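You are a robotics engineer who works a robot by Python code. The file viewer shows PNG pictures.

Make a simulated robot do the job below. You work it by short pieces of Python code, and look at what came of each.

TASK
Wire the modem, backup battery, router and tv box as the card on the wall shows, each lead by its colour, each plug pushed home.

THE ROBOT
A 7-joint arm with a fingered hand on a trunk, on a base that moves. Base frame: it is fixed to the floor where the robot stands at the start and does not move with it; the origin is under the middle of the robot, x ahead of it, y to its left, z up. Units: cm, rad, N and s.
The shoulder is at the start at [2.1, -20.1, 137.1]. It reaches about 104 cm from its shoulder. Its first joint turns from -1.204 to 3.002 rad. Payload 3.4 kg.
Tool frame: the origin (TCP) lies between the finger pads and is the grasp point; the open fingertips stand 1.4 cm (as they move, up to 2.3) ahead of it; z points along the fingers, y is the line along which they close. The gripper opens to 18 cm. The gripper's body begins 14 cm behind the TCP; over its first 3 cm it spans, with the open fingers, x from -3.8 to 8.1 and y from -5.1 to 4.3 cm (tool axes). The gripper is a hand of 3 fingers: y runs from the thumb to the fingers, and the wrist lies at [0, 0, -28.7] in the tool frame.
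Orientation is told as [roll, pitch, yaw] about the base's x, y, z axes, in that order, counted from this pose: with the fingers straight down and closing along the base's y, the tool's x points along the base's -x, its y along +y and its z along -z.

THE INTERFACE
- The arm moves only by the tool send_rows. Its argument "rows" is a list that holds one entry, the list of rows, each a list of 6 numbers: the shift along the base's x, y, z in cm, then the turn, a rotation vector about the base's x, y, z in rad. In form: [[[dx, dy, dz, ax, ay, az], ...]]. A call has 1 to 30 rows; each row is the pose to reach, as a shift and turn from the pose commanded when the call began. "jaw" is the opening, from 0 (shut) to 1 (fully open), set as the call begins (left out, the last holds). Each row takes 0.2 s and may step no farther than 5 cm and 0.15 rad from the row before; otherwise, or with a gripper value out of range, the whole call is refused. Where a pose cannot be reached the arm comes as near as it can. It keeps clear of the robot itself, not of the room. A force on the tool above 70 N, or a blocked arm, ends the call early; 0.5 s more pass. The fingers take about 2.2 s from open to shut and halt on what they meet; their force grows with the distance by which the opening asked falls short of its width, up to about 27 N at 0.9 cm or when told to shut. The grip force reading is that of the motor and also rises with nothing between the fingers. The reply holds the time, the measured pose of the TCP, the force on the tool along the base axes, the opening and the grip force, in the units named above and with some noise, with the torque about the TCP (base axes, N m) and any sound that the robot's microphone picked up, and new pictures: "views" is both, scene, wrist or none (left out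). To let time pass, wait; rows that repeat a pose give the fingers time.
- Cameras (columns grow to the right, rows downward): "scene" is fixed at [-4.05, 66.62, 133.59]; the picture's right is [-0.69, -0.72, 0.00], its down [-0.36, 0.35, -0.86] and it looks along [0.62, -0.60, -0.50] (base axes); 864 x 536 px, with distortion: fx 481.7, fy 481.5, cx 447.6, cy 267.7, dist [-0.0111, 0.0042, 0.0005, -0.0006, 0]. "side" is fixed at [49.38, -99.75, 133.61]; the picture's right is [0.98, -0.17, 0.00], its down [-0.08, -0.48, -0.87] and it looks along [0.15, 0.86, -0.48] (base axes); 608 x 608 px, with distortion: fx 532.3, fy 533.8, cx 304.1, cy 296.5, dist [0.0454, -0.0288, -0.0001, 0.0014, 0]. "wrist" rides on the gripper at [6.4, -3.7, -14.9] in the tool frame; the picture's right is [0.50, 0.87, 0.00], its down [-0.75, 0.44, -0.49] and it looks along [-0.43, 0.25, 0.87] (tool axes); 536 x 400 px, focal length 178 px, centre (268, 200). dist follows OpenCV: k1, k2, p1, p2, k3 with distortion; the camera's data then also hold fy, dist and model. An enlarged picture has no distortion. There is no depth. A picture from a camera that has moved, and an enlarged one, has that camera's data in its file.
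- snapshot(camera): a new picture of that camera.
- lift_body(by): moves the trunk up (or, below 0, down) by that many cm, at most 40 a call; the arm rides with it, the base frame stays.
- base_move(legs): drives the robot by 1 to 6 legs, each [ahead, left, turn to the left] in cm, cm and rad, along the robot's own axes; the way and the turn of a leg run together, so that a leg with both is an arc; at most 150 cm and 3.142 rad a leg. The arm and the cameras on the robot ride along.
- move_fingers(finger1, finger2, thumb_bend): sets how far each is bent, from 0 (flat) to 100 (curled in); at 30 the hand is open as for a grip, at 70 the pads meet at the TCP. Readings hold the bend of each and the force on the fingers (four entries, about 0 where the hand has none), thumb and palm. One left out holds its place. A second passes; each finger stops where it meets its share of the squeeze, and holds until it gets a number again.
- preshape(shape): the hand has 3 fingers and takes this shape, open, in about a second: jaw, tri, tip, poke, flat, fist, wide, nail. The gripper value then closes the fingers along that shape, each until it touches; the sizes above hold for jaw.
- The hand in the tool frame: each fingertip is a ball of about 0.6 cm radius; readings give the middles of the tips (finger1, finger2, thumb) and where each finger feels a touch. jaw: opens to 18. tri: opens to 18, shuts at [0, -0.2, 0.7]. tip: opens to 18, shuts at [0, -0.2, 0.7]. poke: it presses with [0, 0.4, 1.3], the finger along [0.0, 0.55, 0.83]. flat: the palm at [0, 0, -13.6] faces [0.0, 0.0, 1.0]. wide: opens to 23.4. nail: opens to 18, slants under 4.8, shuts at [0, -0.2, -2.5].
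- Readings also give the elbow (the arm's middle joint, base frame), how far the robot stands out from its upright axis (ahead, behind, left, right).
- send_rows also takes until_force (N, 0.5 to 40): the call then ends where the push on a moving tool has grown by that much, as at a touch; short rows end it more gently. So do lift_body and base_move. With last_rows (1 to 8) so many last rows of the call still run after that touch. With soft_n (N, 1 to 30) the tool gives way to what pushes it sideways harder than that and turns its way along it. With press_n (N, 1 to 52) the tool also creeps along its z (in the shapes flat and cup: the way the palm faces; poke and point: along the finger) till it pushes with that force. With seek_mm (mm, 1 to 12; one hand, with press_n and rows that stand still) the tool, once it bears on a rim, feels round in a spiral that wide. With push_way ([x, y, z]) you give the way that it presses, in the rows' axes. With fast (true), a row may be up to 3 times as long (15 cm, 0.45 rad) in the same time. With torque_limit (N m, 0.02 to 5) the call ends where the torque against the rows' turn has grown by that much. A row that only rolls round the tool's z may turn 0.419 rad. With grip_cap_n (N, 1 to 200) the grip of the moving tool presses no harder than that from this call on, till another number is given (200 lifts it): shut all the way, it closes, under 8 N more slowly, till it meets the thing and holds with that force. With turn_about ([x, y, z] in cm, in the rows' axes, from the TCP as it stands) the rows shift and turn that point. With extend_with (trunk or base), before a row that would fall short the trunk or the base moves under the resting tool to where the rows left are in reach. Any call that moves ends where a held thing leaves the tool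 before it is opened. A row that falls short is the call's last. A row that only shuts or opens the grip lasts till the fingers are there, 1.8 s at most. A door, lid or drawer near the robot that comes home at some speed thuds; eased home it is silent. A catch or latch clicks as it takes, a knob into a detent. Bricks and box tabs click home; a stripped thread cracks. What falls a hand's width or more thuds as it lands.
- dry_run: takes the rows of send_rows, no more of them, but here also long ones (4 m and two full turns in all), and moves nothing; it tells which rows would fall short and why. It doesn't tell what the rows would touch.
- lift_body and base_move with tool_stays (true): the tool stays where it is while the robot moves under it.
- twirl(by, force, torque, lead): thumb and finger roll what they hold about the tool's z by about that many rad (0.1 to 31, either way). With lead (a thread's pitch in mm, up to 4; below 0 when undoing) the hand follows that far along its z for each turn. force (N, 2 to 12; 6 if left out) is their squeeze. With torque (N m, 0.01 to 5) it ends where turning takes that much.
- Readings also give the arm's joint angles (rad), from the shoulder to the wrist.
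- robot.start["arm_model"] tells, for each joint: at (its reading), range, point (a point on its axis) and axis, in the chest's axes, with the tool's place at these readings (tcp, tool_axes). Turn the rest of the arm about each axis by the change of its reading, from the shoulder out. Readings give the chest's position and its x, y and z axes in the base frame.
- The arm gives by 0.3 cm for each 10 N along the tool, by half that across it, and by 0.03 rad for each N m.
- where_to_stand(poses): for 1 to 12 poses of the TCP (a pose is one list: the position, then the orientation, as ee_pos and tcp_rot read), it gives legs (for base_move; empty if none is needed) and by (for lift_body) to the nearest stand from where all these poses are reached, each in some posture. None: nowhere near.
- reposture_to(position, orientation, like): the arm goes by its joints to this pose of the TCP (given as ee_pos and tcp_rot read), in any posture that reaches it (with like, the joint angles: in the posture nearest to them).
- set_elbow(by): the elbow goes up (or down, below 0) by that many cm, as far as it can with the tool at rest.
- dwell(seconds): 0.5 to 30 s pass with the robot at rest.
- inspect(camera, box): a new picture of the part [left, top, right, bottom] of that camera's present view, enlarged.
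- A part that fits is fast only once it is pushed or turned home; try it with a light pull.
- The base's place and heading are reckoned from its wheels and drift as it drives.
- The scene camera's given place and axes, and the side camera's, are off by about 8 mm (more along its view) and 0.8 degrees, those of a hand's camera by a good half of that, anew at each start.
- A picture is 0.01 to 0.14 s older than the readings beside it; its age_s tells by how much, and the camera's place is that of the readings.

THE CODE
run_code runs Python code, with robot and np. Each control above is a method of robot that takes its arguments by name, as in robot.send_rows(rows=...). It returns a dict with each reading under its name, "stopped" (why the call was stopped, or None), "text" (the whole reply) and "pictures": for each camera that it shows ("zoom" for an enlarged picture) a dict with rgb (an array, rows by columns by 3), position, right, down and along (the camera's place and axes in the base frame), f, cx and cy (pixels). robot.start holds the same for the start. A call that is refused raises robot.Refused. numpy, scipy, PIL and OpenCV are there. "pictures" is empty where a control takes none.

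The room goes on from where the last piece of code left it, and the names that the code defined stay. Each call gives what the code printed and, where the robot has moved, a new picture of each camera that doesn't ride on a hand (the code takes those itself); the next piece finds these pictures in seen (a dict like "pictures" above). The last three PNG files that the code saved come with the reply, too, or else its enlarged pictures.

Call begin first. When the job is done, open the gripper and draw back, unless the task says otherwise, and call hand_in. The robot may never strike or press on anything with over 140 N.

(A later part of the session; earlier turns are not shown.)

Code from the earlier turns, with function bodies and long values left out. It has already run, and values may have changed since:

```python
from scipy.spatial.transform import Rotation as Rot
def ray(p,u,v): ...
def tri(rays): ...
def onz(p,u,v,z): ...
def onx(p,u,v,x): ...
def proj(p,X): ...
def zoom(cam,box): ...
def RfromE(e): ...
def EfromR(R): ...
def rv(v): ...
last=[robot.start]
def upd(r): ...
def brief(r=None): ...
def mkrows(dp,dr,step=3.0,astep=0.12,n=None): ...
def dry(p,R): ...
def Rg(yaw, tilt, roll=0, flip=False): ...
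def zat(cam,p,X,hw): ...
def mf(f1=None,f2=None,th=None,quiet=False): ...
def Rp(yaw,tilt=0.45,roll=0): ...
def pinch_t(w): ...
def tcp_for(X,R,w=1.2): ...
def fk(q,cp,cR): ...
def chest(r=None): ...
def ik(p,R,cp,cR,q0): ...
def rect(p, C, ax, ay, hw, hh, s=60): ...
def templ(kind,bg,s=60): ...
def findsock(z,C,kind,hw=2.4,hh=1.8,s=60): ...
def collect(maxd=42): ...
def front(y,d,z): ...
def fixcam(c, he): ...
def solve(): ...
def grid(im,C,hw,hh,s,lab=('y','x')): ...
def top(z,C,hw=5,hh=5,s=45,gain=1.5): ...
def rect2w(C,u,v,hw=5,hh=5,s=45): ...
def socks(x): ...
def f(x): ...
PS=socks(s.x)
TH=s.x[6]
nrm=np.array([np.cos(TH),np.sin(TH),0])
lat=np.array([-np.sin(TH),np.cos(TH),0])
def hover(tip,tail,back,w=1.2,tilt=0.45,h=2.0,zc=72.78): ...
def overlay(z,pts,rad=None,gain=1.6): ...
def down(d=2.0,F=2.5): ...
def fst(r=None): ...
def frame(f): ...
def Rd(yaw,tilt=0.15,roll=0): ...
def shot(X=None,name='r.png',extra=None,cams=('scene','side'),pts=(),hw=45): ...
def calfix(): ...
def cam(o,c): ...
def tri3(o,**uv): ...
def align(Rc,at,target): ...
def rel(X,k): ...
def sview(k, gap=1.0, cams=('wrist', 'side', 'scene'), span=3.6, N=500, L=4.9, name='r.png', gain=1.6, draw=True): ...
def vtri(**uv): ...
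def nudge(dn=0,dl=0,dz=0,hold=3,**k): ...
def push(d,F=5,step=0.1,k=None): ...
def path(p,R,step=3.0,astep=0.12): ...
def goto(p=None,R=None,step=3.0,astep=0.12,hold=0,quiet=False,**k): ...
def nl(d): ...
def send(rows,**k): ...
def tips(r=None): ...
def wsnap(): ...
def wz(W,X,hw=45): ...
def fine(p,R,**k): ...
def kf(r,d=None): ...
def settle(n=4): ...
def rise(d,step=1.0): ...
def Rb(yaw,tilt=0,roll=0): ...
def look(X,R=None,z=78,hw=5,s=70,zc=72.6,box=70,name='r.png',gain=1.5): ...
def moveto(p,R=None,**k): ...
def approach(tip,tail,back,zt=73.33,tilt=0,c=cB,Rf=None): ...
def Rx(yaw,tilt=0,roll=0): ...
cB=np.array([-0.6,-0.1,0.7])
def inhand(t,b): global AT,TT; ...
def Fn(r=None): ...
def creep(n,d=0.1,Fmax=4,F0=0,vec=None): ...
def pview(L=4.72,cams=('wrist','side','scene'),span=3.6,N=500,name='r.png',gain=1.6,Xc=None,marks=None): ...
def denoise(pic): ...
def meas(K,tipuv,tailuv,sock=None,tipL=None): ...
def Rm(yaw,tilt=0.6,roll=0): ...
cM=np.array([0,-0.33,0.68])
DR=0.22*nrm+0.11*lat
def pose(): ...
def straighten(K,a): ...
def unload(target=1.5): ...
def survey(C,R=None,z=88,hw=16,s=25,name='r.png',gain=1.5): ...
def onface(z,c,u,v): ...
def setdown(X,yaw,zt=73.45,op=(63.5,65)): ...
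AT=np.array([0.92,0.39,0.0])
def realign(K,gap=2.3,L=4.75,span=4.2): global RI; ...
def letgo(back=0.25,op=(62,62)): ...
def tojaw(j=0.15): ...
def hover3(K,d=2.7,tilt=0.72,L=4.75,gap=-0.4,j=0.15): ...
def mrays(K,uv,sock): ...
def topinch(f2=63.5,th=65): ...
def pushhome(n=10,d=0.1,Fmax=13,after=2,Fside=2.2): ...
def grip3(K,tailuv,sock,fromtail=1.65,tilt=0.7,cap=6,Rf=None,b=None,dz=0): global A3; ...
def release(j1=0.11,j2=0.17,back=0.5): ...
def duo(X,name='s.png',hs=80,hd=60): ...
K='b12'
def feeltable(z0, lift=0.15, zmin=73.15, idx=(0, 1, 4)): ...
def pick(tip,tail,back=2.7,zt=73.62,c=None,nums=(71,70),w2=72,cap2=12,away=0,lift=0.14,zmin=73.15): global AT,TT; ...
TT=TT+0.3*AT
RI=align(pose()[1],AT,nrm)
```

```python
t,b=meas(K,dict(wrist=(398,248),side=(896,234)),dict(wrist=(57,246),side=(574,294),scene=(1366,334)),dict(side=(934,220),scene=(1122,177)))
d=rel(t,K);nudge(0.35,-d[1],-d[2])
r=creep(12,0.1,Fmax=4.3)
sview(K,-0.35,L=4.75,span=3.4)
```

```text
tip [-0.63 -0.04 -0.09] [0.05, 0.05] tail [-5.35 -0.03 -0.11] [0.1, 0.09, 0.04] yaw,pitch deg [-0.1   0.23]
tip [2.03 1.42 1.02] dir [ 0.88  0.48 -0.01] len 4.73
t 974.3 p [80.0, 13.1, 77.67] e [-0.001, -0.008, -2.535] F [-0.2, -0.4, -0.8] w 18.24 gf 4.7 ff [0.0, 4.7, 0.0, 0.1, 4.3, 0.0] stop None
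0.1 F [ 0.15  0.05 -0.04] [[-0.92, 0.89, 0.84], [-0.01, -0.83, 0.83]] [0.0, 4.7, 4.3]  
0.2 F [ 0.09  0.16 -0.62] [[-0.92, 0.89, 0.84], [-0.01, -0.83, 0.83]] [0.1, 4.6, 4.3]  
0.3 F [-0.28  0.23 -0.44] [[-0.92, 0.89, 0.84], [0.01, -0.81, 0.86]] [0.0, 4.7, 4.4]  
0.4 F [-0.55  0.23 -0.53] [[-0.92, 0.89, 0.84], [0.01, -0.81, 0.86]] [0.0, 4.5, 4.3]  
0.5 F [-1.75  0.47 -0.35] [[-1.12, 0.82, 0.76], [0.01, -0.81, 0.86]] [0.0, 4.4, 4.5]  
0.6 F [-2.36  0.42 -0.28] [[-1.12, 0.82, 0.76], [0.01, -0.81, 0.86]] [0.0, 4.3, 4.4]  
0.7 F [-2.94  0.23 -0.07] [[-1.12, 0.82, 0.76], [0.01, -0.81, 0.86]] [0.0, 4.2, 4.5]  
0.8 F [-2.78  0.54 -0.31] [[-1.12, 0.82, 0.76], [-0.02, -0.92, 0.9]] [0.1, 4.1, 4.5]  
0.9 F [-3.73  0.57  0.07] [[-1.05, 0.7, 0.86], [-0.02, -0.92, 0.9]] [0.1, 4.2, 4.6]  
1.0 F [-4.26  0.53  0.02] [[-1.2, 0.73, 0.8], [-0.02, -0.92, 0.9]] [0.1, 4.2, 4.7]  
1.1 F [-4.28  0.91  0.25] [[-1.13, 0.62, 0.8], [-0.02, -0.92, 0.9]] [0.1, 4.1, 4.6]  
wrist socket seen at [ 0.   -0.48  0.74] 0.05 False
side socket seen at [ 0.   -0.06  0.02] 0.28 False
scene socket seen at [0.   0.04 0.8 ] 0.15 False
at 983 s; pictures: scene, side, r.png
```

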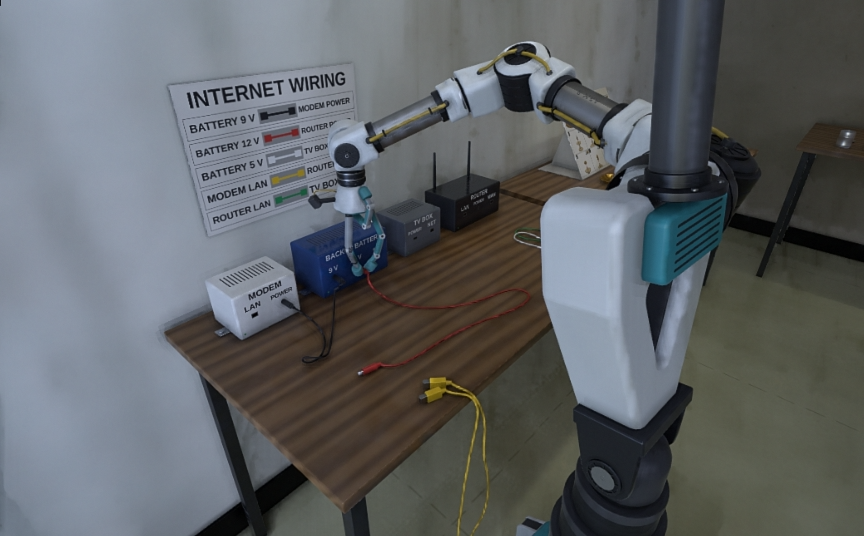

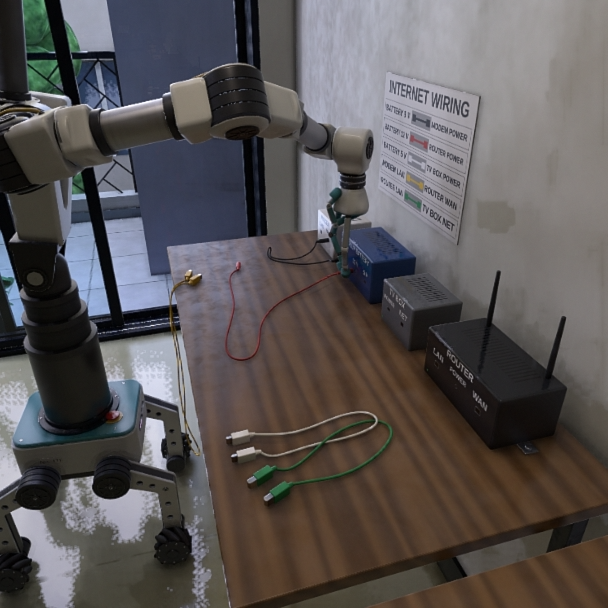

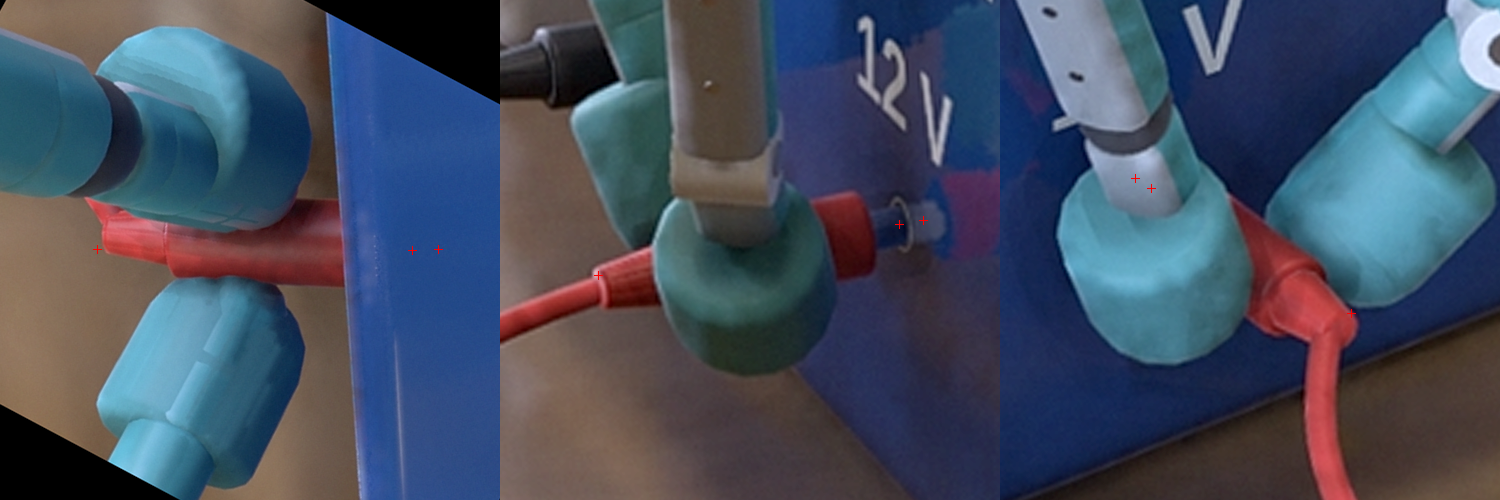

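```python
def elbowup(zmin=90,by=8):
    if last[0]['elbow'][2]<zmin:
        r=upd(robot.set_elbow(by=by));kf(r,np.zeros(3));print('elbow',r['elbow'],r['joint angles'][6])
def hover3(K,d=2.7,tilt=0.72,L=4.75,gap=-0.4,j=0.15,Rf=None):
    Rf=Rf or Rm
    tojaw(j);R=Rf(TH,tilt);G=PS[K]-d*nrm-[0,0,0.25]
    moveto(G-R@cM+[0,0,7]-5*nrm,R);settle(2);elbowup();moveto(G-R@cM+[0,0,3.2]-0.8*nrm,R,step=1);elbowup();print(last[0]['joint angles'],last[0]['elbow'])
    sview(K,gap,L=L)
letgo(back=0.35)
hover3(K,tilt=0.62,Rf=Rx)
```

```text
[-0.16  0.04  0.08]
   [100.0, 62.0, 62.0] [[-2.45, -1.25, -18.82], [-2.14, 1.23, 0.89], [0.0, -2.33, 0.73]] [0.0, 0.1, 0.0, 0.0, 0.0, 0.0] None F [-0.5, -1.5, -0.2] [80.64, 13.26, 77.64]
t 986.1 p [80.63, 13.05, 80.64] e [0.001, -0.008, -2.535] F [-0.3, 0.1, 0.1] w 18.18 gf 0.2 ff [0.0, 0.0, 0.0, 0.0, 0.1, 0.1] stop None
t 987.7 p [72.68, 12.22, 86.53] e [0.001, -0.008, -2.535] F [0.2, -0.3, 0.0] w 18.18 gf 0.1 ff [0.0, 0.0, 0.0, 0.1, 0.1, 0.0] stop None
   [64.0, 64.0, 64.0] [[1.74, 1.05, 0.7], [-1.73, 1.06, 0.72], [0.02, -2.04, 0.7]] [0.1, 0.0, 0.0, 0.0, 0.0, 0.1] None F [0.8, -0.6, 0.6] [72.68, 12.18, 86.54]
t 995.1 p [74.71, 12.08, 84.1] e [-0.001, 0.624, -3.03] F [-0.6, 0.3, 0.1] w 2.67 gf 0.0 ff [0.1, 0.1, 0.1, 0.0, 0.0, 0.0] stop None
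t 998.2 p [79.06, 12.48, 80.04] e [0.0, 0.621, -3.03] F [-0.7, 0.1, -0.4] w 2.67 gf 0.1 ff [0.0, 0.0, 0.0, 0.0, 0.0, 0.1] stop None
[1.251, 0.625, -1.347, 2.072, 0.609, -1.497, 2.82] [47.16, -21.71, 96.9]
wrist socket seen at [-0.   -0.16 -0.33] 0.4 False
side socket seen at [ 0.   -0.05  0.01] 0.35 False
scene socket seen at [ 0.    0.34 -0.8 ] 0.09 False
at 999 s; pictures: scene, side, r.png
```

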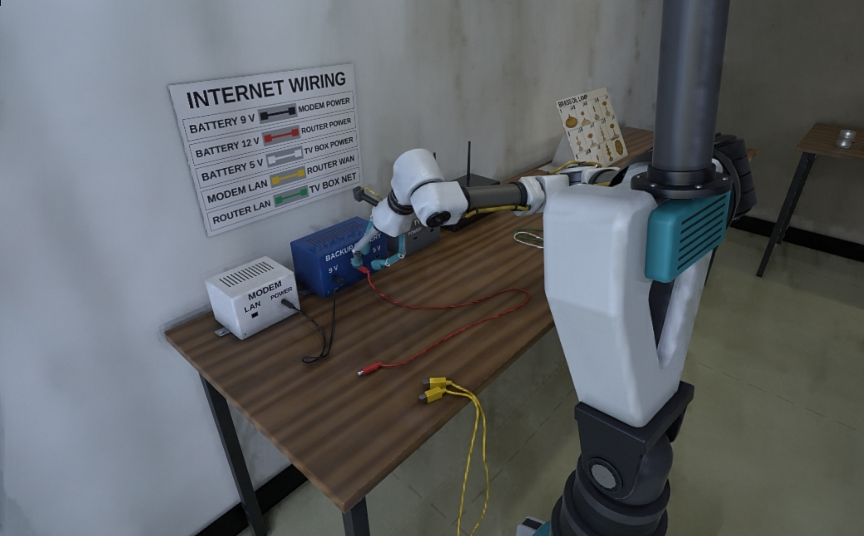

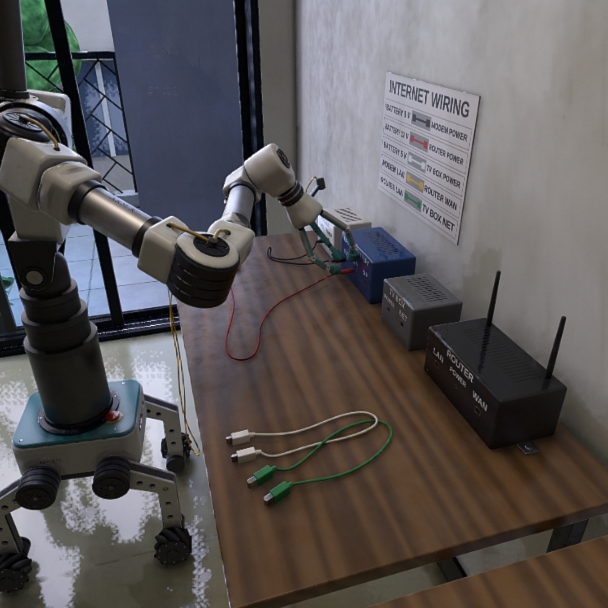

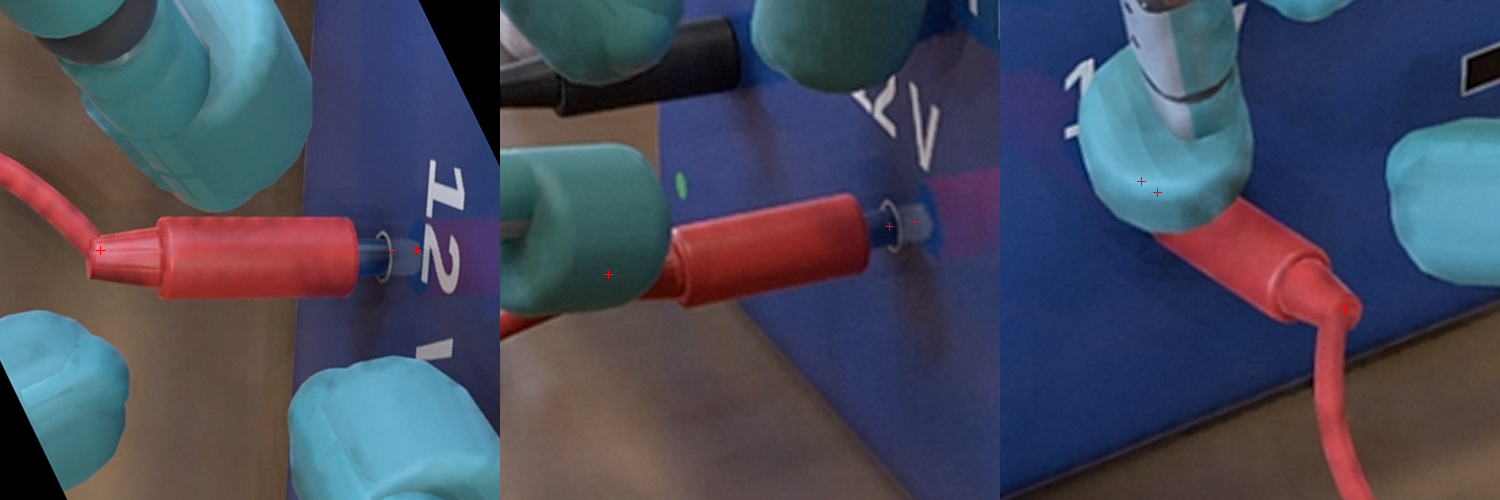

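```python
grip3(K,dict(wrist=(93,259),scene=(1345,313)),dict(wrist=(382,256),scene=(1150,195)),tilt=0.7,cap=0,Rf=Rx,dz=-0.25)
elbowup(88,6)
r=send([[0]*6]*4,jaw=0.0,grip_cap_n=6);fst();print(Fn())
send([[0]*6]*3,grip_cap_n=12);fst();print(Fn())
send([[0]*6]*3,grip_cap_n=18);fst();print(Fn(),last[0]['elbow'])
sview(K,-0.4,L=4.75)
```

```text
tail [-4.34 -0.09 -0.06] [0.06, 0.06] out 4.34 [1.24 0.76]
t 999.6 p [79.34, 12.68, 79.09] e [0.003, 0.707, -3.018] F [-0.3, -0.4, 0.8] w 2.67 gf 0.1 ff [0.0, 0.0, 0.0, 0.0, 0.0, 0.0] stop None
t 1001.3 p [79.72, 12.53, 76.77] e [-0.002, 0.715, -3.007] F [0.2, 0.1, 0.5] w 2.67 gf 0.0 ff [0.0, 0.1, 0.0, 0.0, 0.1, 0.0] stop None
   [64.0, 64.0, 64.0] [[1.74, 1.05, 0.7], [-1.73, 1.06, 0.72], [0.02, -2.04, 0.7]] [0.0, 0.1, 0.0, 0.0, 0.1, 0.0] None F [0.2, 0.1, 0.5] [79.72, 12.53, 76.77]
[42.98, -20.55, 90.07] [1.005, 0.588, -1.203, 2.044, 0.358, -1.45, 2.698]
   [68.0, 68.0, 67.0] [[0.99, 0.74, 0.7], [-0.85, 0.62, 0.72], [0.02, -1.2, 0.75]] [4.5, 3.1, 0.0, 0.0, 5.2, 0.1] [[0.91, 0.39, 1.04], [-0.73, 0.19, 0.39], [-0.02, -0.86, 0.74]] F [1.0, -0.5, -0.2] [79.72, 12.51, 76.76]
[ 0.09 -0.57  0.4 ]
   [68.0, 69.0, 67.0] [[0.94, 0.62, 0.78], [-0.78, 0.47, 0.74], [0.02, -1.2, 0.75]] [7.9, 5.5, 0.0, 0.0, 9.2, 0.0] [[0.9, 0.38, 1.05], [-0.76, 0.16, 0.46], [0.09, -0.78, 0.61]] F [-0.2, -1.1, 1.6] [79.72, 12.5, 76.81]
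[ 0.16 -0.68  0.57]
   [69.0, 70.0, 67.0] [[0.65, 0.78, 0.66], [-0.63, 0.4, 0.5], [0.01, -1.17, 0.73]] [15.8, 12.1, 0.0, 0.1, 20.0, 0.0] [[0.71, 0.27, 0.83], [-0.47, 0.15, 0.4], [0.15, -0.86, 0.68]] F [0.2, -1.6, 1.1] [79.73, 12.5, 76.79]
[ 0.43 -1.49  0.88] [43.37, -20.62, 89.84]
wrist socket seen at [-0.   -0.07 -0.28] 0.36 False
side socket seen at [-0.    0.6  -0.08] 0.1 False
scene socket seen at [ 0.   -0.36 -0.56] 0.2 False
at 1006 s; pictures: scene, side, r.png
```

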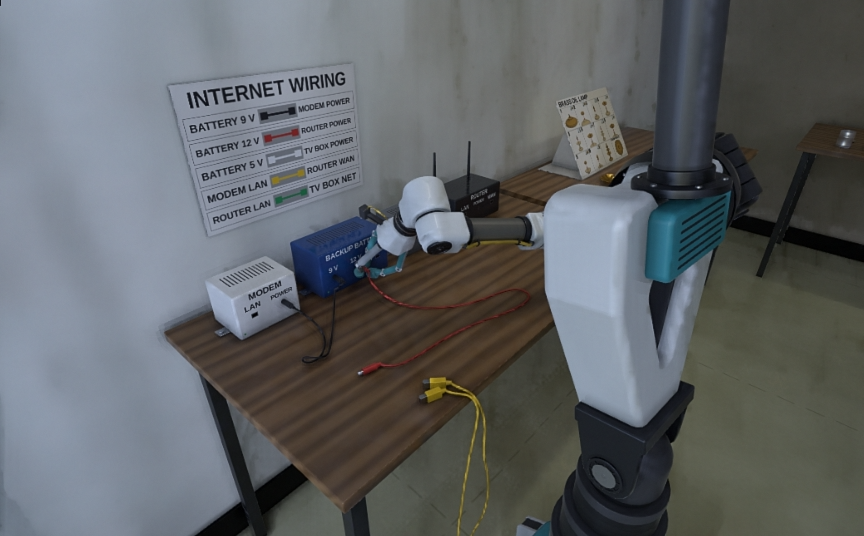

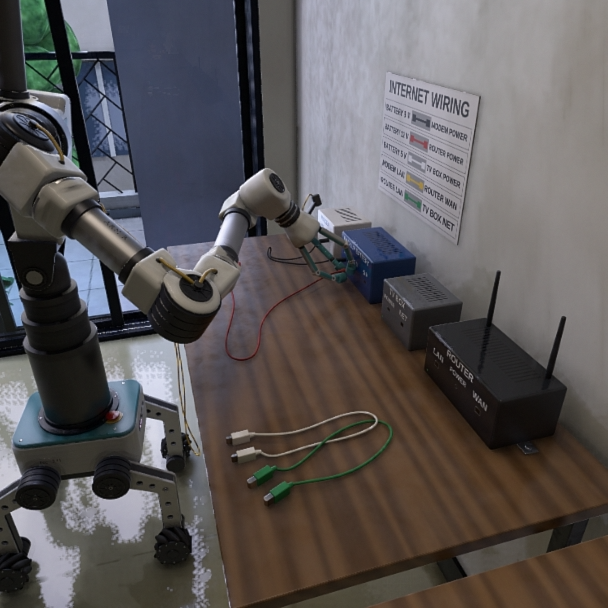

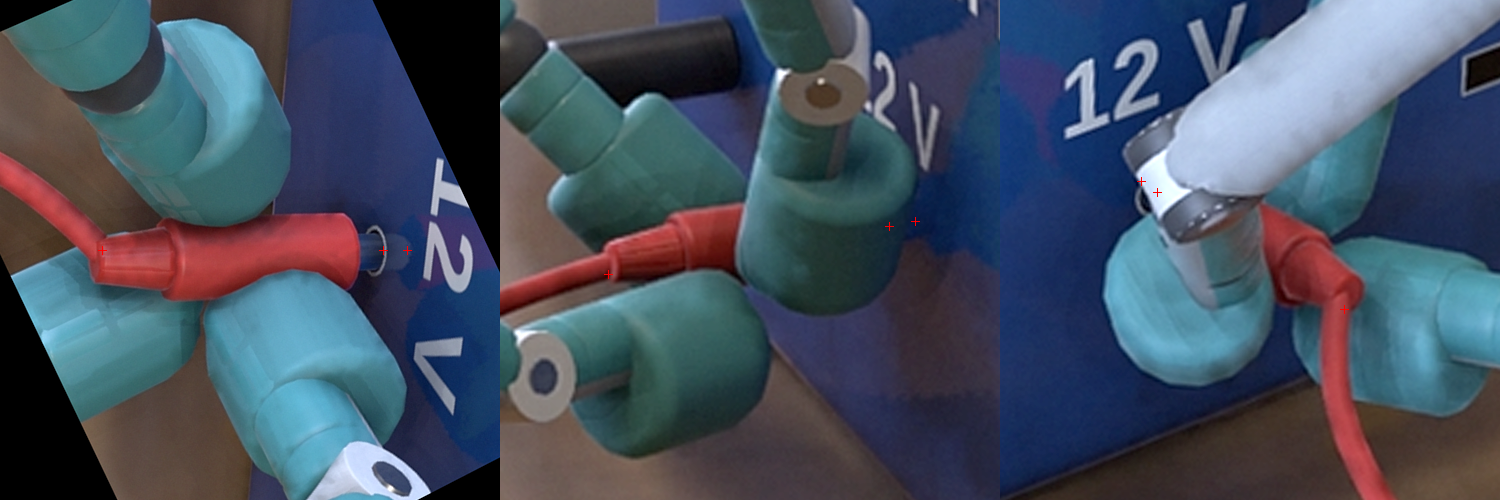

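```python
def fixax(K,tailuv,sock):
    b,e=tri(mrays(K,tailuv,sock));a=PS[K]-b;a/=np.linalg.norm(a);print(rel(b,K),e,np.degrees([np.arctan2(a@lat,a@nrm),np.arcsin(a[2])]))
    straighten(K,a);print(Fn())
fixax(K,dict(wrist=(96,264),side=(615,262),scene=(1347,292)),dict(wrist=(376,250),side=(891,227),scene=(1150,195)))
sn=pushhome(n=15,Fmax=14,after=2,Fside=4.5);print(sn,last[0]['elbow'])
if sn is not None:
    unload(target=2.0);release()
sview(K,-0.92,L=4.75)
```

```text
[-4.36 -0.16  0.28] [0.03, 0.03, 0.02] [ 2.05 -3.61]
t 1006.9 p [79.59, 12.67, 76.71] e [-0.006, 0.779, -3.048] F [-1.4, -2.9, 0.3] w 1.2 gf 17.8 ff [17.6, 11.0, 0.0, 0.1, 20.6, 0.0] stop None
[-0.32 -2.26  0.58]
0.1 F [-0.65 -3.32  1.02] [[-0.72, 0.28, 0.61], [-0.01, -1.24, 0.66]] [17.9, 10.3, 20.7]  
0.2 F [-3.75 -3.    0.79] [[-0.72, 0.28, 0.61], [-0.01, -1.24, 0.66]] [17.7, 10.5, 21.2]  
0.3 F [-4.53 -2.83  0.28] [[-0.72, 0.28, 0.61], [-0.01, -1.24, 0.66]] [17.9, 10.4, 21.2]  
0.4 F [-5.34 -2.32 -0.03] [[-0.72, 0.28, 0.61], [-0.01, -1.24, 0.66]] [17.6, 10.5, 21.5]  
0.5 F [-6.99 -2.03  0.51] [[-0.86, 0.19, 0.58], [-0.01, -1.24, 0.66]] [18.5, 10.7, 22.3]  
0.6 F [-7.99 -2.33  0.11] [[-0.86, 0.19, 0.58], [-0.01, -1.24, 0.66]] [18.5, 10.9, 22.3]  
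0.7 F [-8.81 -2.05  1.05] [[-0.86, 0.19, 0.58], [-0.01, -1.24, 0.66]] [18.4, 11.0, 22.6]  
0.8 F [-9.44 -1.86  0.95] [[-0.86, 0.19, 0.58], [-0.01, -1.24, 0.66]] [18.9, 10.5, 22.9]  
0.9 F [-11.74  -2.11   0.63] [[-0.86, 0.19, 0.58], [0.05, -1.18, 0.52]] [19.2, 10.8, 22.9]  
1.0 F [-8.76 -2.23  1.09] [[-0.86, 0.19, 0.58], [0.05, -1.18, 0.52]] [19.0, 10.7, 22.9]  ['heard: snap']
1.1 F [-8.29 -1.89  1.14] [[-0.71, 0.22, 0.61], [0.05, -1.18, 0.52]] [19.4, 10.7, 22.7]  
1.2 F [-11.7   -2.16   1.48] [[-0.71, 0.22, 0.61], [0.05, -1.18, 0.52]] [20.2, 11.0, 23.0]  
9 [41.87, -18.95, 86.96]
backed 0.8 [ 3.05 -3.79  0.43] None
   [67.0, 69.0, 65.0] [[1.15, 0.74, 0.59], [-0.92, 0.38, 0.65], [0.05, -1.34, 0.58]] [0.6, 0.2, 0.0, 0.0, 0.7, 0.0] [[1.02, 0.27, 0.81], None, [0.14, -0.9, 0.48]] F [-0.8, 0.2, 0.7] [80.14, 12.62, 76.67]
t 1029.4 p [79.9, 12.62, 76.77] e [-0.005, 0.782, -3.043] F [1.0, -0.2, -0.2] w 1.72 gf 0.1 ff [1.1, 0.0, 0.0, 0.0, 0.7, 0.0] stop None
   [63.0, 63.0, 63.0] [[1.86, 1.12, 0.81], [-1.84, 1.06, 0.7], [-0.05, -2.09, 0.71]] [0.1, 0.1, 0.1, 0.0, 0.0, 0.1] None F [0.2, -1.0, -0.1] [79.86, 12.62, 76.79]
t 1032.0 p [79.2, 12.48, 79.53] e [-0.005, 0.78, -3.043] F [0.3, -0.6, 0.2] w 2.99 gf 0.1 ff [0.0, 0.0, 0.0, 0.0, 0.1, 0.1] stop None
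t 1033.2 p [75.19, 12.27, 83.56] e [-0.005, 0.782, -3.043] F [0.0, -0.1, 0.2] w 2.99 gf 0.0 ff [0.1, 0.0, 0.1, 0.0, 0.0, 0.1] stop None
wrist socket seen at [-0.   -0.13 -0.8 ] 0.14 False
side socket seen at [0.   0.24 0.11] 0.13 False
scene socket seen at [-0.   -0.49 -0.26] 0.15 False
at 1034 s; pictures: scene, side, r.png
```

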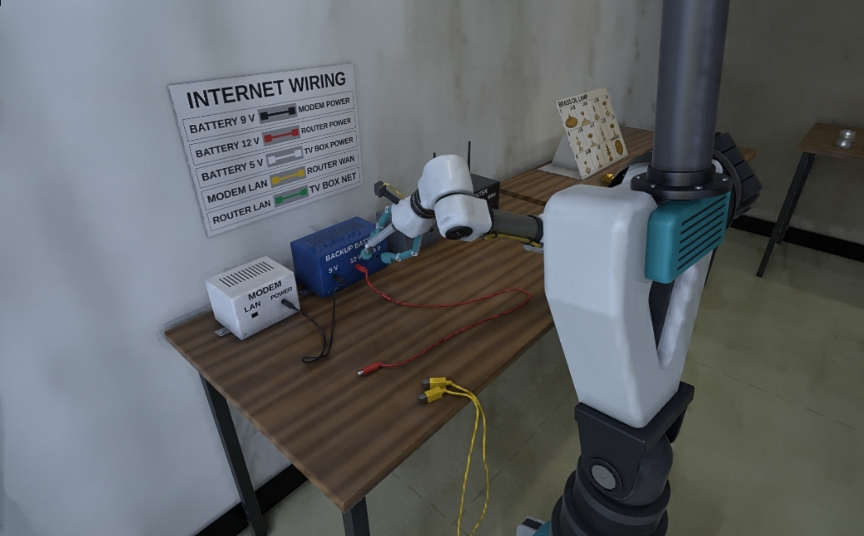

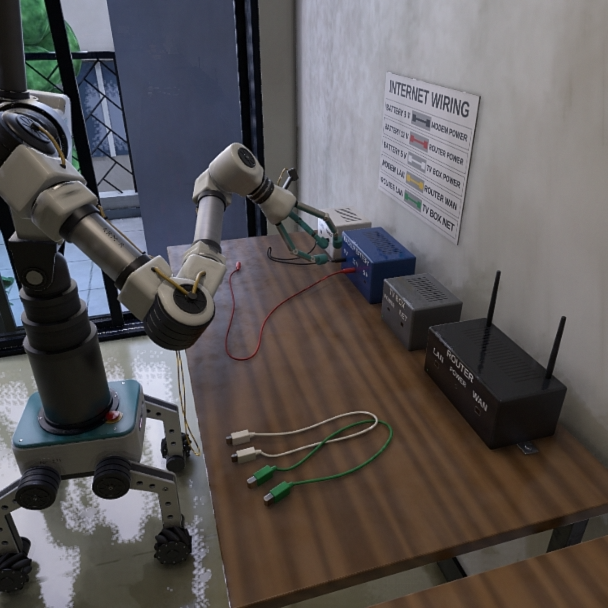

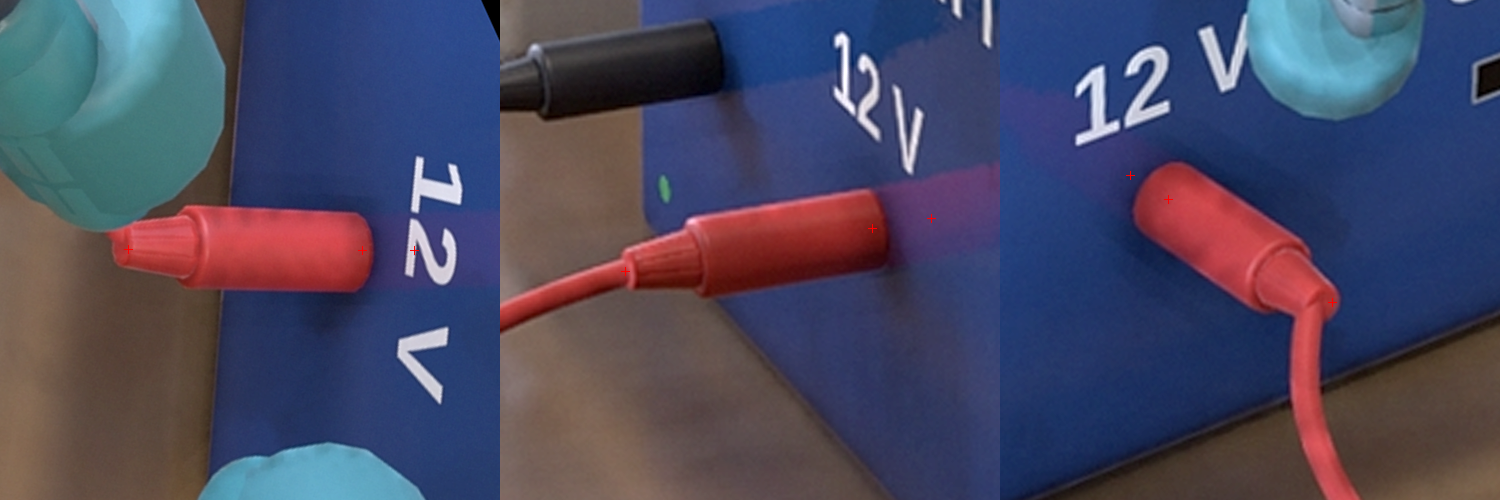

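```python
moveto(pose()[0]+[0,0,8]-5*nrm,None,step=2)
moveto([62,-15,95],RfromE([0,0,-1.6]))
r=upd(robot.set_elbow(by=25));kf(r);print(r['elbow'],r['joint angles'])
send([[0]*6]*3,jaw=0.6)
survey([63,-38],RfromE([0,0,-1.6]),z=92,hw=17,s=28)
print(last[0]['joint angles'],last[0]['elbow'])
```

```text
t 1035.2 p [70.43, 11.66, 91.53] e [-0.007, 0.78, -3.045] F [0.4, -0.7, 1.0] w 2.99 gf 0.0 ff [0.0, 0.0, 0.0, 0.0, 0.0, 0.0] stop None
t 1038.6 p [62.24, -14.94, 94.81] e [0.001, 0.005, -1.6] F [0.5, -0.2, -1.5] w 2.95 gf 0.1 ff [0.0, 0.0, 0.0, 0.0, 0.1, 0.0] stop None
[33.46, -36.19, 115.47] [1.965, 1.206, -1.478, 2.122, 1.798, -1.789, 0.969]
t 1047.5 p [65.29, -41.87, 92.38] e [-0.004, 0.0, -1.598] F [0.5, -0.2, -0.4] w 10.85 gf 0.1 ff [0.1, 0.0, 0.0, 0.0, 0.0, 0.0] stop None
[1.831, 1.335, -1.426, 1.538, 1.58, -1.813, 0.229] [29.5, -38.26, 112.91]
at 1048 s; pictures: scene, side, r.png
```

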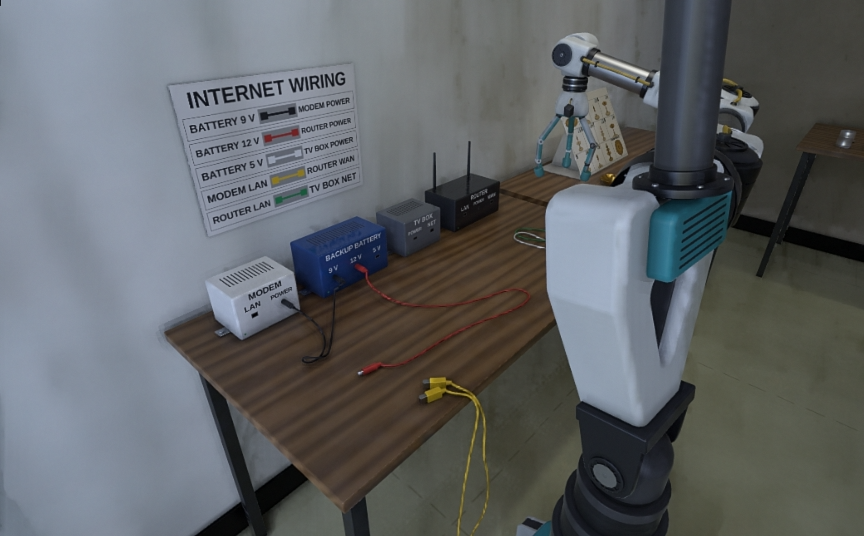

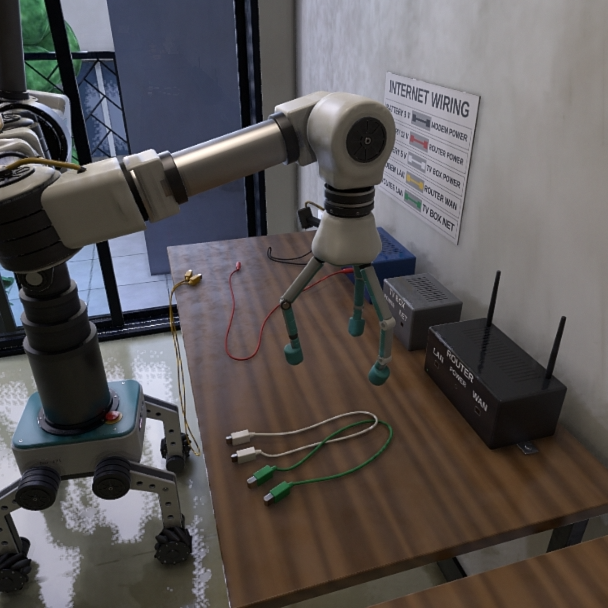

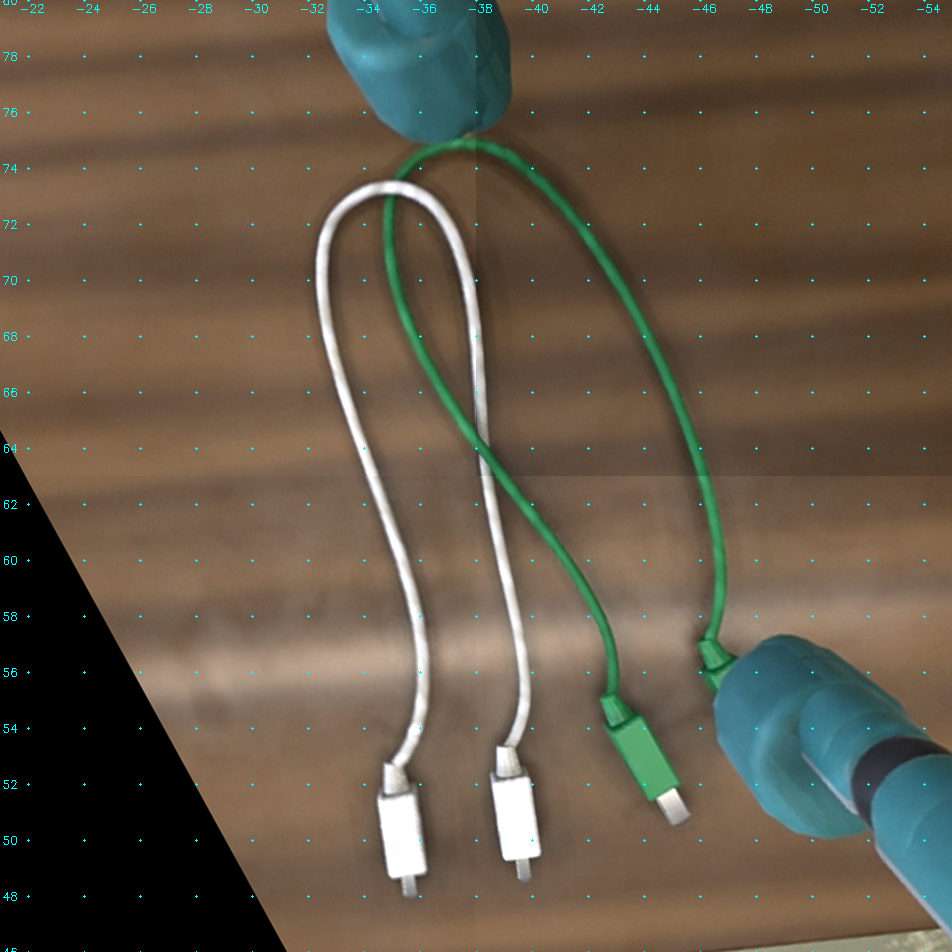

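```python
send([[0]*6]*3,jaw=0.15)
topinch(63.5,65.5)
zz,C,im=look([50.8,-36.5],Rb(3.25),z=79,zc=73.65)
print(last[0]['joint angles'],last[0]['elbow'])
duo([52,-40,73],hd=50)
```

```text
[100.0, 100.0, 70.0] [[-2.65, -1.24, -18.69], [3.75, -3.43, -7.97], [0.03, 5.29, -0.77]] [0.0, 0.0, 0.0, 0.1, 0.0, 0.1] None F [-0.4, -0.5, -0.3] [65.28, -41.87, 92.39]
   [100.0, 63.0, 65.0] [[-2.61, -1.14, -18.75], [-1.91, 1.11, 0.69], [-0.02, -1.77, 0.77]] [0.1, 0.1, 0.0, 0.1, 0.0, 0.1] None F [-0.6, -0.4, -0.2] [65.28, -41.87, 92.38]
t 1067.3 p [53.49, -31.07, 79.07] e [0.0, -0.002, 0.6] F [0.2, 0.9, 0.1] w 18.13 gf 0.1 ff [0.0, 0.1, 0.1, 0.0, 0.0, 0.2] stop None
[1.527, 1.648, -1.452, 2.189, 1.525, -1.489, -1.628] [17.51, -40.08, 111.2]
at 1067 s; pictures: scene, side, r.png, s.png
```

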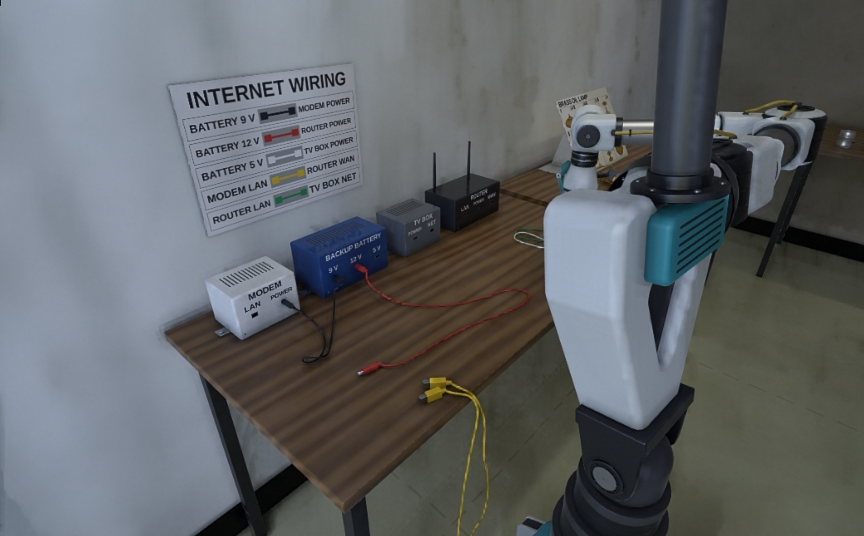

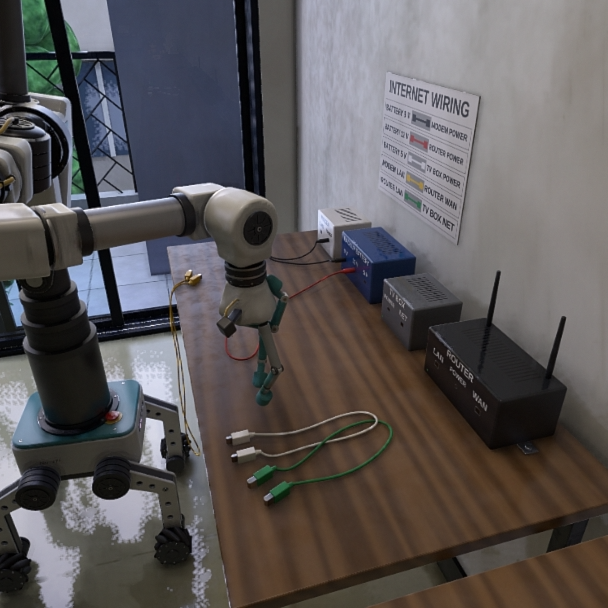

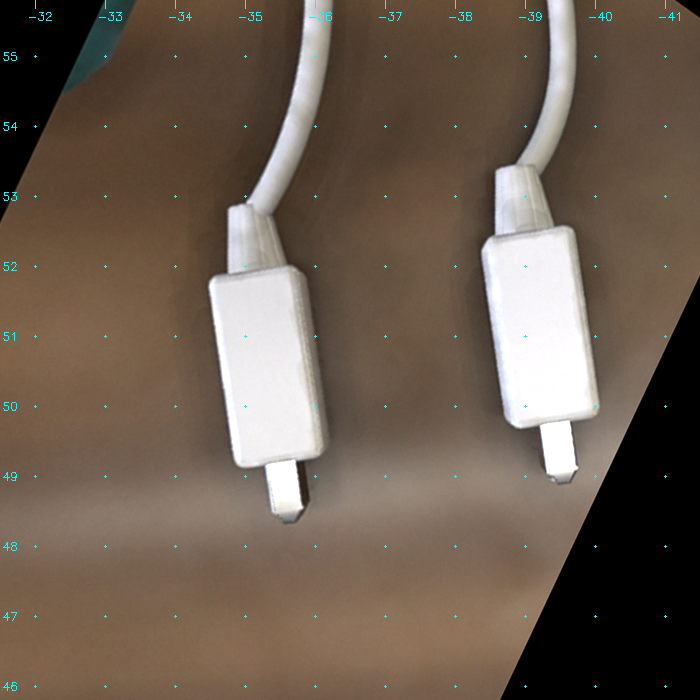

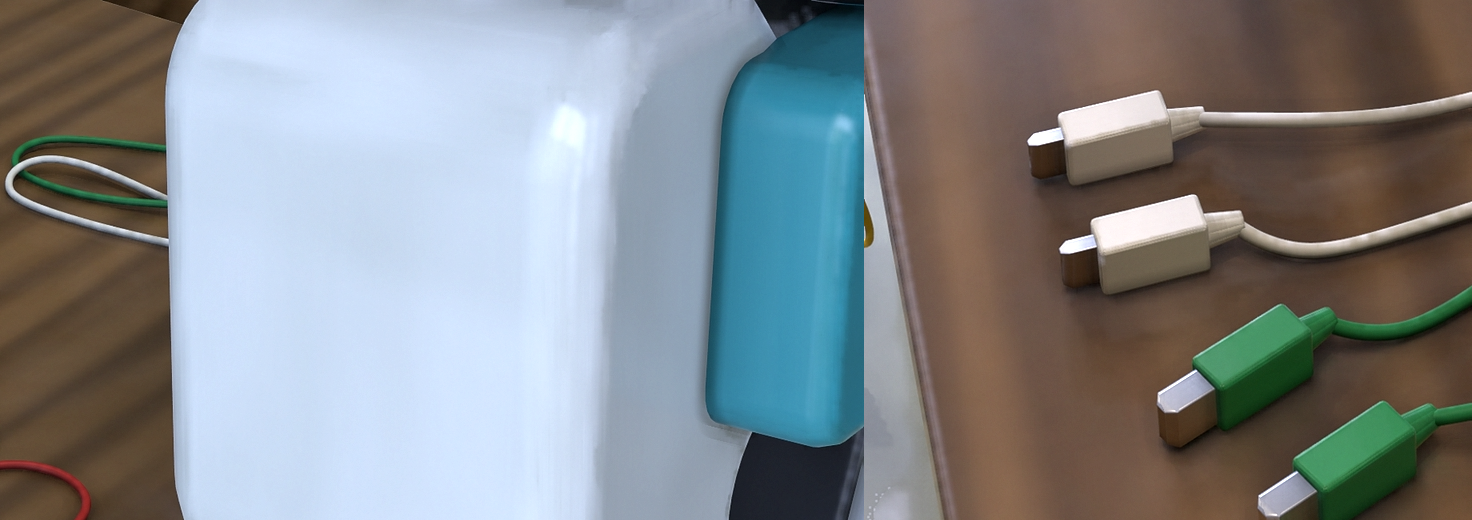

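```python
def pickedge(front,rear,zt=73.95,shift=0.15,nums=(71,70),cap2=10,w2=72):
    global TT,AT
    send([[0]*6],grip_cap_n=6)
    L=np.hypot(front[0]-rear[0],front[1]-rear[1])
    G,R,p=approach(front,rear,L/2+shift,zt=zt,c=cB);fst()
    mf(None,*nums,quiet=True);upd(robot.dwell(seconds=1));fst()
    moveto(pose()[0]+[0,0,1.0],None,step=0.3);fst()
    assert last[0]['finger forces'][1]>0.8,'nothing held'
    if cap2: send([[0]*6]*2,grip_cap_n=cap2);mf(None,w2,None,quiet=True);fst()
    AT=np.array([0.89,0.45,0.0]);TT=cB+(L/2+shift+1.0)*AT+[0,0,0.4]
def carry(X,yaw,z=77,step=1.2,roll=0):
    R=Rb(yaw,0,roll);q=np.array([X[0],X[1],z])-R@cB;moveto(q,R,step=step,astep=0.09);fst()
pickedge([49.2,-35.47],[51.9,-35.15])
moveto(pose()[0]+[0,0,2.5],None,step=0.8)
carry([54,-27],2.5,76.5)
carry([61,-18],1.6,76.5)
pview(cams=('wrist','side'))
```

```text
t 1072.5 p [50.27, -35.48, 73.96] e [0.002, 0.001, 0.609] F [-0.7, 0.8, -0.2] w 18.13 gf 0.0 ff [0.0, 0.1, 0.0, 0.0, 0.1, 0.0] stop None
   [100.0, 63.0, 65.0] [[-2.61, -1.14, -18.75], [-1.91, 1.11, 0.69], [-0.02, -1.77, 0.77]] [0.0, 0.1, 0.0, 0.0, 0.1, 0.0] None F [-0.7, 0.8, -0.2] [50.27, -35.48, 73.96]
   [100.0, 65.0, 70.0] [[-2.61, -1.14, -18.75], [-1.26, 1.02, 0.78], [0.0, -0.73, 0.71]] [0.0, 3.6, 0.0, 0.1, 3.8, 0.0] [None, [-1.16, 0.6, 0.86], [-0.2, -0.41, 0.78]] F [-0.7, 0.0, 0.0] [50.3, -35.48, 73.95]
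t 1076.1 p [50.3, -35.46, 74.82] e [0.001, 0.0, 0.608] F [-0.5, 0.5, -0.5] w 18.15 gf 3.5 ff [0.0, 3.7, 0.1, 0.0, 3.8, 0.0] stop None
   [100.0, 65.0, 70.0] [[-2.61, -1.14, -18.75], [-1.26, 1.02, 0.78], [0.0, -0.73, 0.71]] [0.0, 3.7, 0.1, 0.0, 3.8, 0.0] [None, [-1.08, 0.67, 0.8], [-0.31, -0.48, 0.78]] F [-0.5, 0.5, -0.5] [50.3, -35.46, 74.82]
   [100.0, 66.0, 70.0] [[-2.61, -1.14, -18.75], [-1.15, 0.86, 0.76], [0.0, -1.0, 0.83]] [0.1, 4.2, 0.1, 0.1, 4.3, 0.0] [None, [-1.0, 0.5, 0.83], [-0.18, -0.65, 0.83]] F [-0.7, 0.5, 0.1] [50.39, -35.43, 74.9]
t 1079.1 p [50.46, -35.47, 77.34] e [0.002, 0.001, 0.61] F [-0.4, 0.2, 0.4] w 18.22 gf 4.6 ff [0.0, 4.1, 0.0, 0.0, 4.3, 0.0] stop None
t 1081.5 p [53.69, -26.84, 77.1] e [-0.002, 0.004, -0.157] F [-0.5, -0.5, 0.3] w 18.22 gf 4.4 ff [0.0, 4.2, 0.1, 0.0, 4.2, 0.1] stop None
   [100.0, 66.0, 70.0] [[-2.61, -1.14, -18.75], [-1.15, 0.86, 0.76], [0.0, -1.0, 0.83]] [0.0, 4.2, 0.1, 0.0, 4.2, 0.1] [None, [-1.01, 0.53, 0.72], [-0.26, -0.56, 0.8]] F [-0.5, -0.5, 0.3] [53.69, -26.84, 77.1]
t 1084.0 p [60.97, -17.05, 77.34] e [-0.002, -0.006, -1.049] F [-1.2, 0.2, -1.4] w 18.22 gf 4.1 ff [0.0, 4.3, 0.0, 0.0, 4.2, 0.1] stop None
   [100.0, 66.0, 70.0] [[-2.61, -1.14, -18.75], [-1.17, 0.91, 0.77], [0.0, -1.0, 0.83]] [0.0, 4.3, 0.0, 0.0, 4.2, 0.1] [None, [-1.0, 0.47, 0.78], [-0.27, -0.61, 0.82]] F [-1.2, 0.2, -1.4] [60.97, -17.05, 77.34]
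at 1085 s; pictures: scene, side, r.png
```

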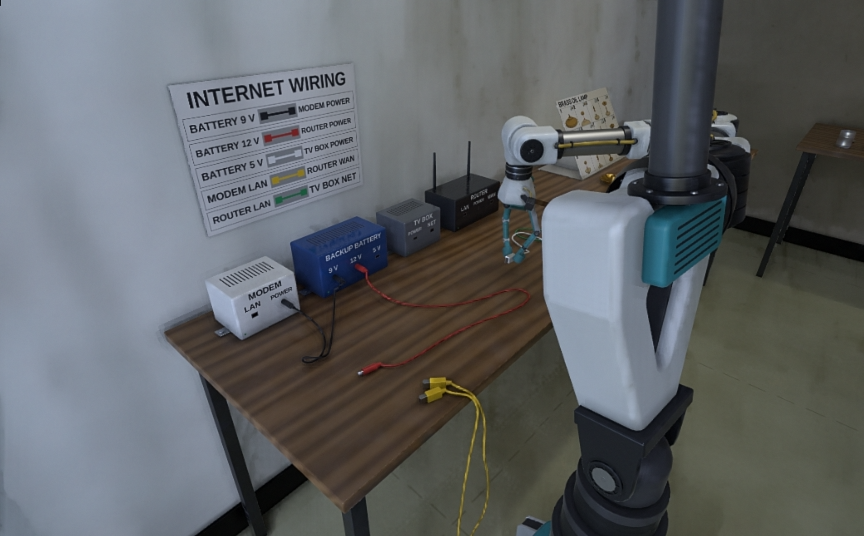

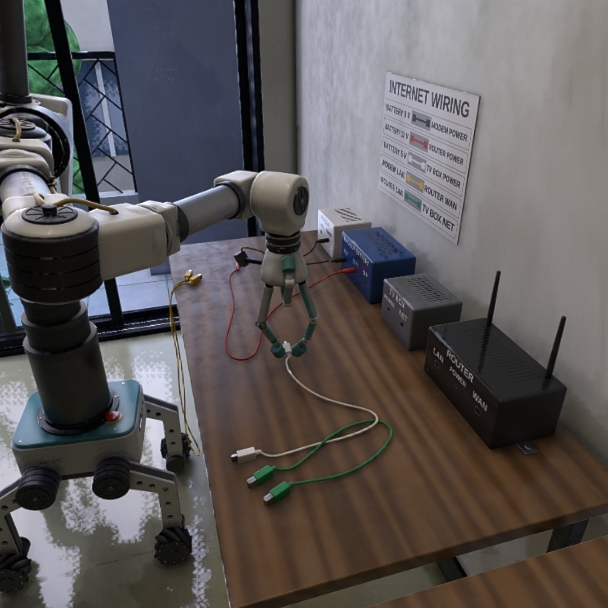

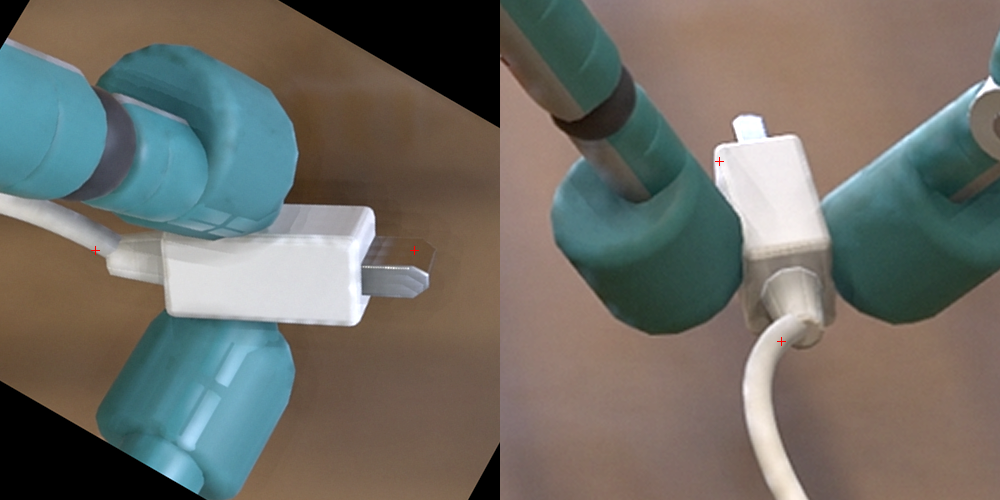

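```python
def ikshow(p,R):
    r=last[0];cp=np.array(r['chest position']);cR=np.array(r['chest axes']).T;q0=np.array(r['joint angles'])
    q,e=ik(np.array(p)+DR,R,cp,cR,q0);_,_,pts=fk(q,cp,cR);print(q,round(e,2),'elbow',pts[3],'wrist',pts[5]);return q,e
print(last[0]['joint angles'],last[0]['elbow'],last[0]['chest position'])
for X,yaw,roll in [((61,-18),1.6,-0.9),((64,-18),1.6,-0.9),((61,-18),1.6,0.9),((61,-18),2.1,-0.9),((61,-18),1.2,-0.9)]:
    R=Rb(yaw,0,roll);q=np.array([X[0],X[1],74.0])-R@cB;ikshow(q,R)
R=Rb(1.6,0,-0.9);q=np.array([62,-18,74.0])-R@cB
L=path(q,R,3,0.12);rows=[list(map(float,np.r_[d,Rot.from_matrix(D).as_rotvec()])) for d,D in L]
print(robot.dry_run(rows=[rows])['text'])
```

```text
[1.55, 1.302, -1.485, 2.196, 1.459, -1.525, 0.368] [30.68, -37.6, 108.55] [16.16, 17.93, 110.86]
[ 1.33  1.69 -2.09  2.37 -0.41 -0.7   1.31] 0.0 elbow [ 15.54 -39.84 109.89] wrist [ 38.03 -17.98  92.14]
[ 1.25  1.63 -1.96  2.32 -0.32 -0.7   1.28] 0.0 elbow [ 17.97 -39.89 109.18] wrist [ 41.03 -17.98  92.14]
[ 1.73  0.59 -2.07  1.05  2.15 -1.98 -0.12] 0.0 elbow [ 51.35 -20.46 108.68] wrist [ 84.1  -16.63  92.44]
[ 1.63  1.83 -2.19  2.29  0.65 -0.14 -0.04] 0.0 elbow [ 10.38 -39.17 109.64] wrist [ 40.92 -29.07  92.13]
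[ 1.04  1.43 -1.81  2.48 -0.22 -1.35  1.46] 0.0 elbow [ 23.9  -38.95 104.51] wrist [39.82 -8.95 92.14]
every row is in reach
fingertips at the last pose, as now bent (base frame): [[47.1, -20.7, 86.0], [63.1, -18.0, 74.8], [61.7, -17.8, 73.0]]
at 1085 s; pictures: scene, side
```

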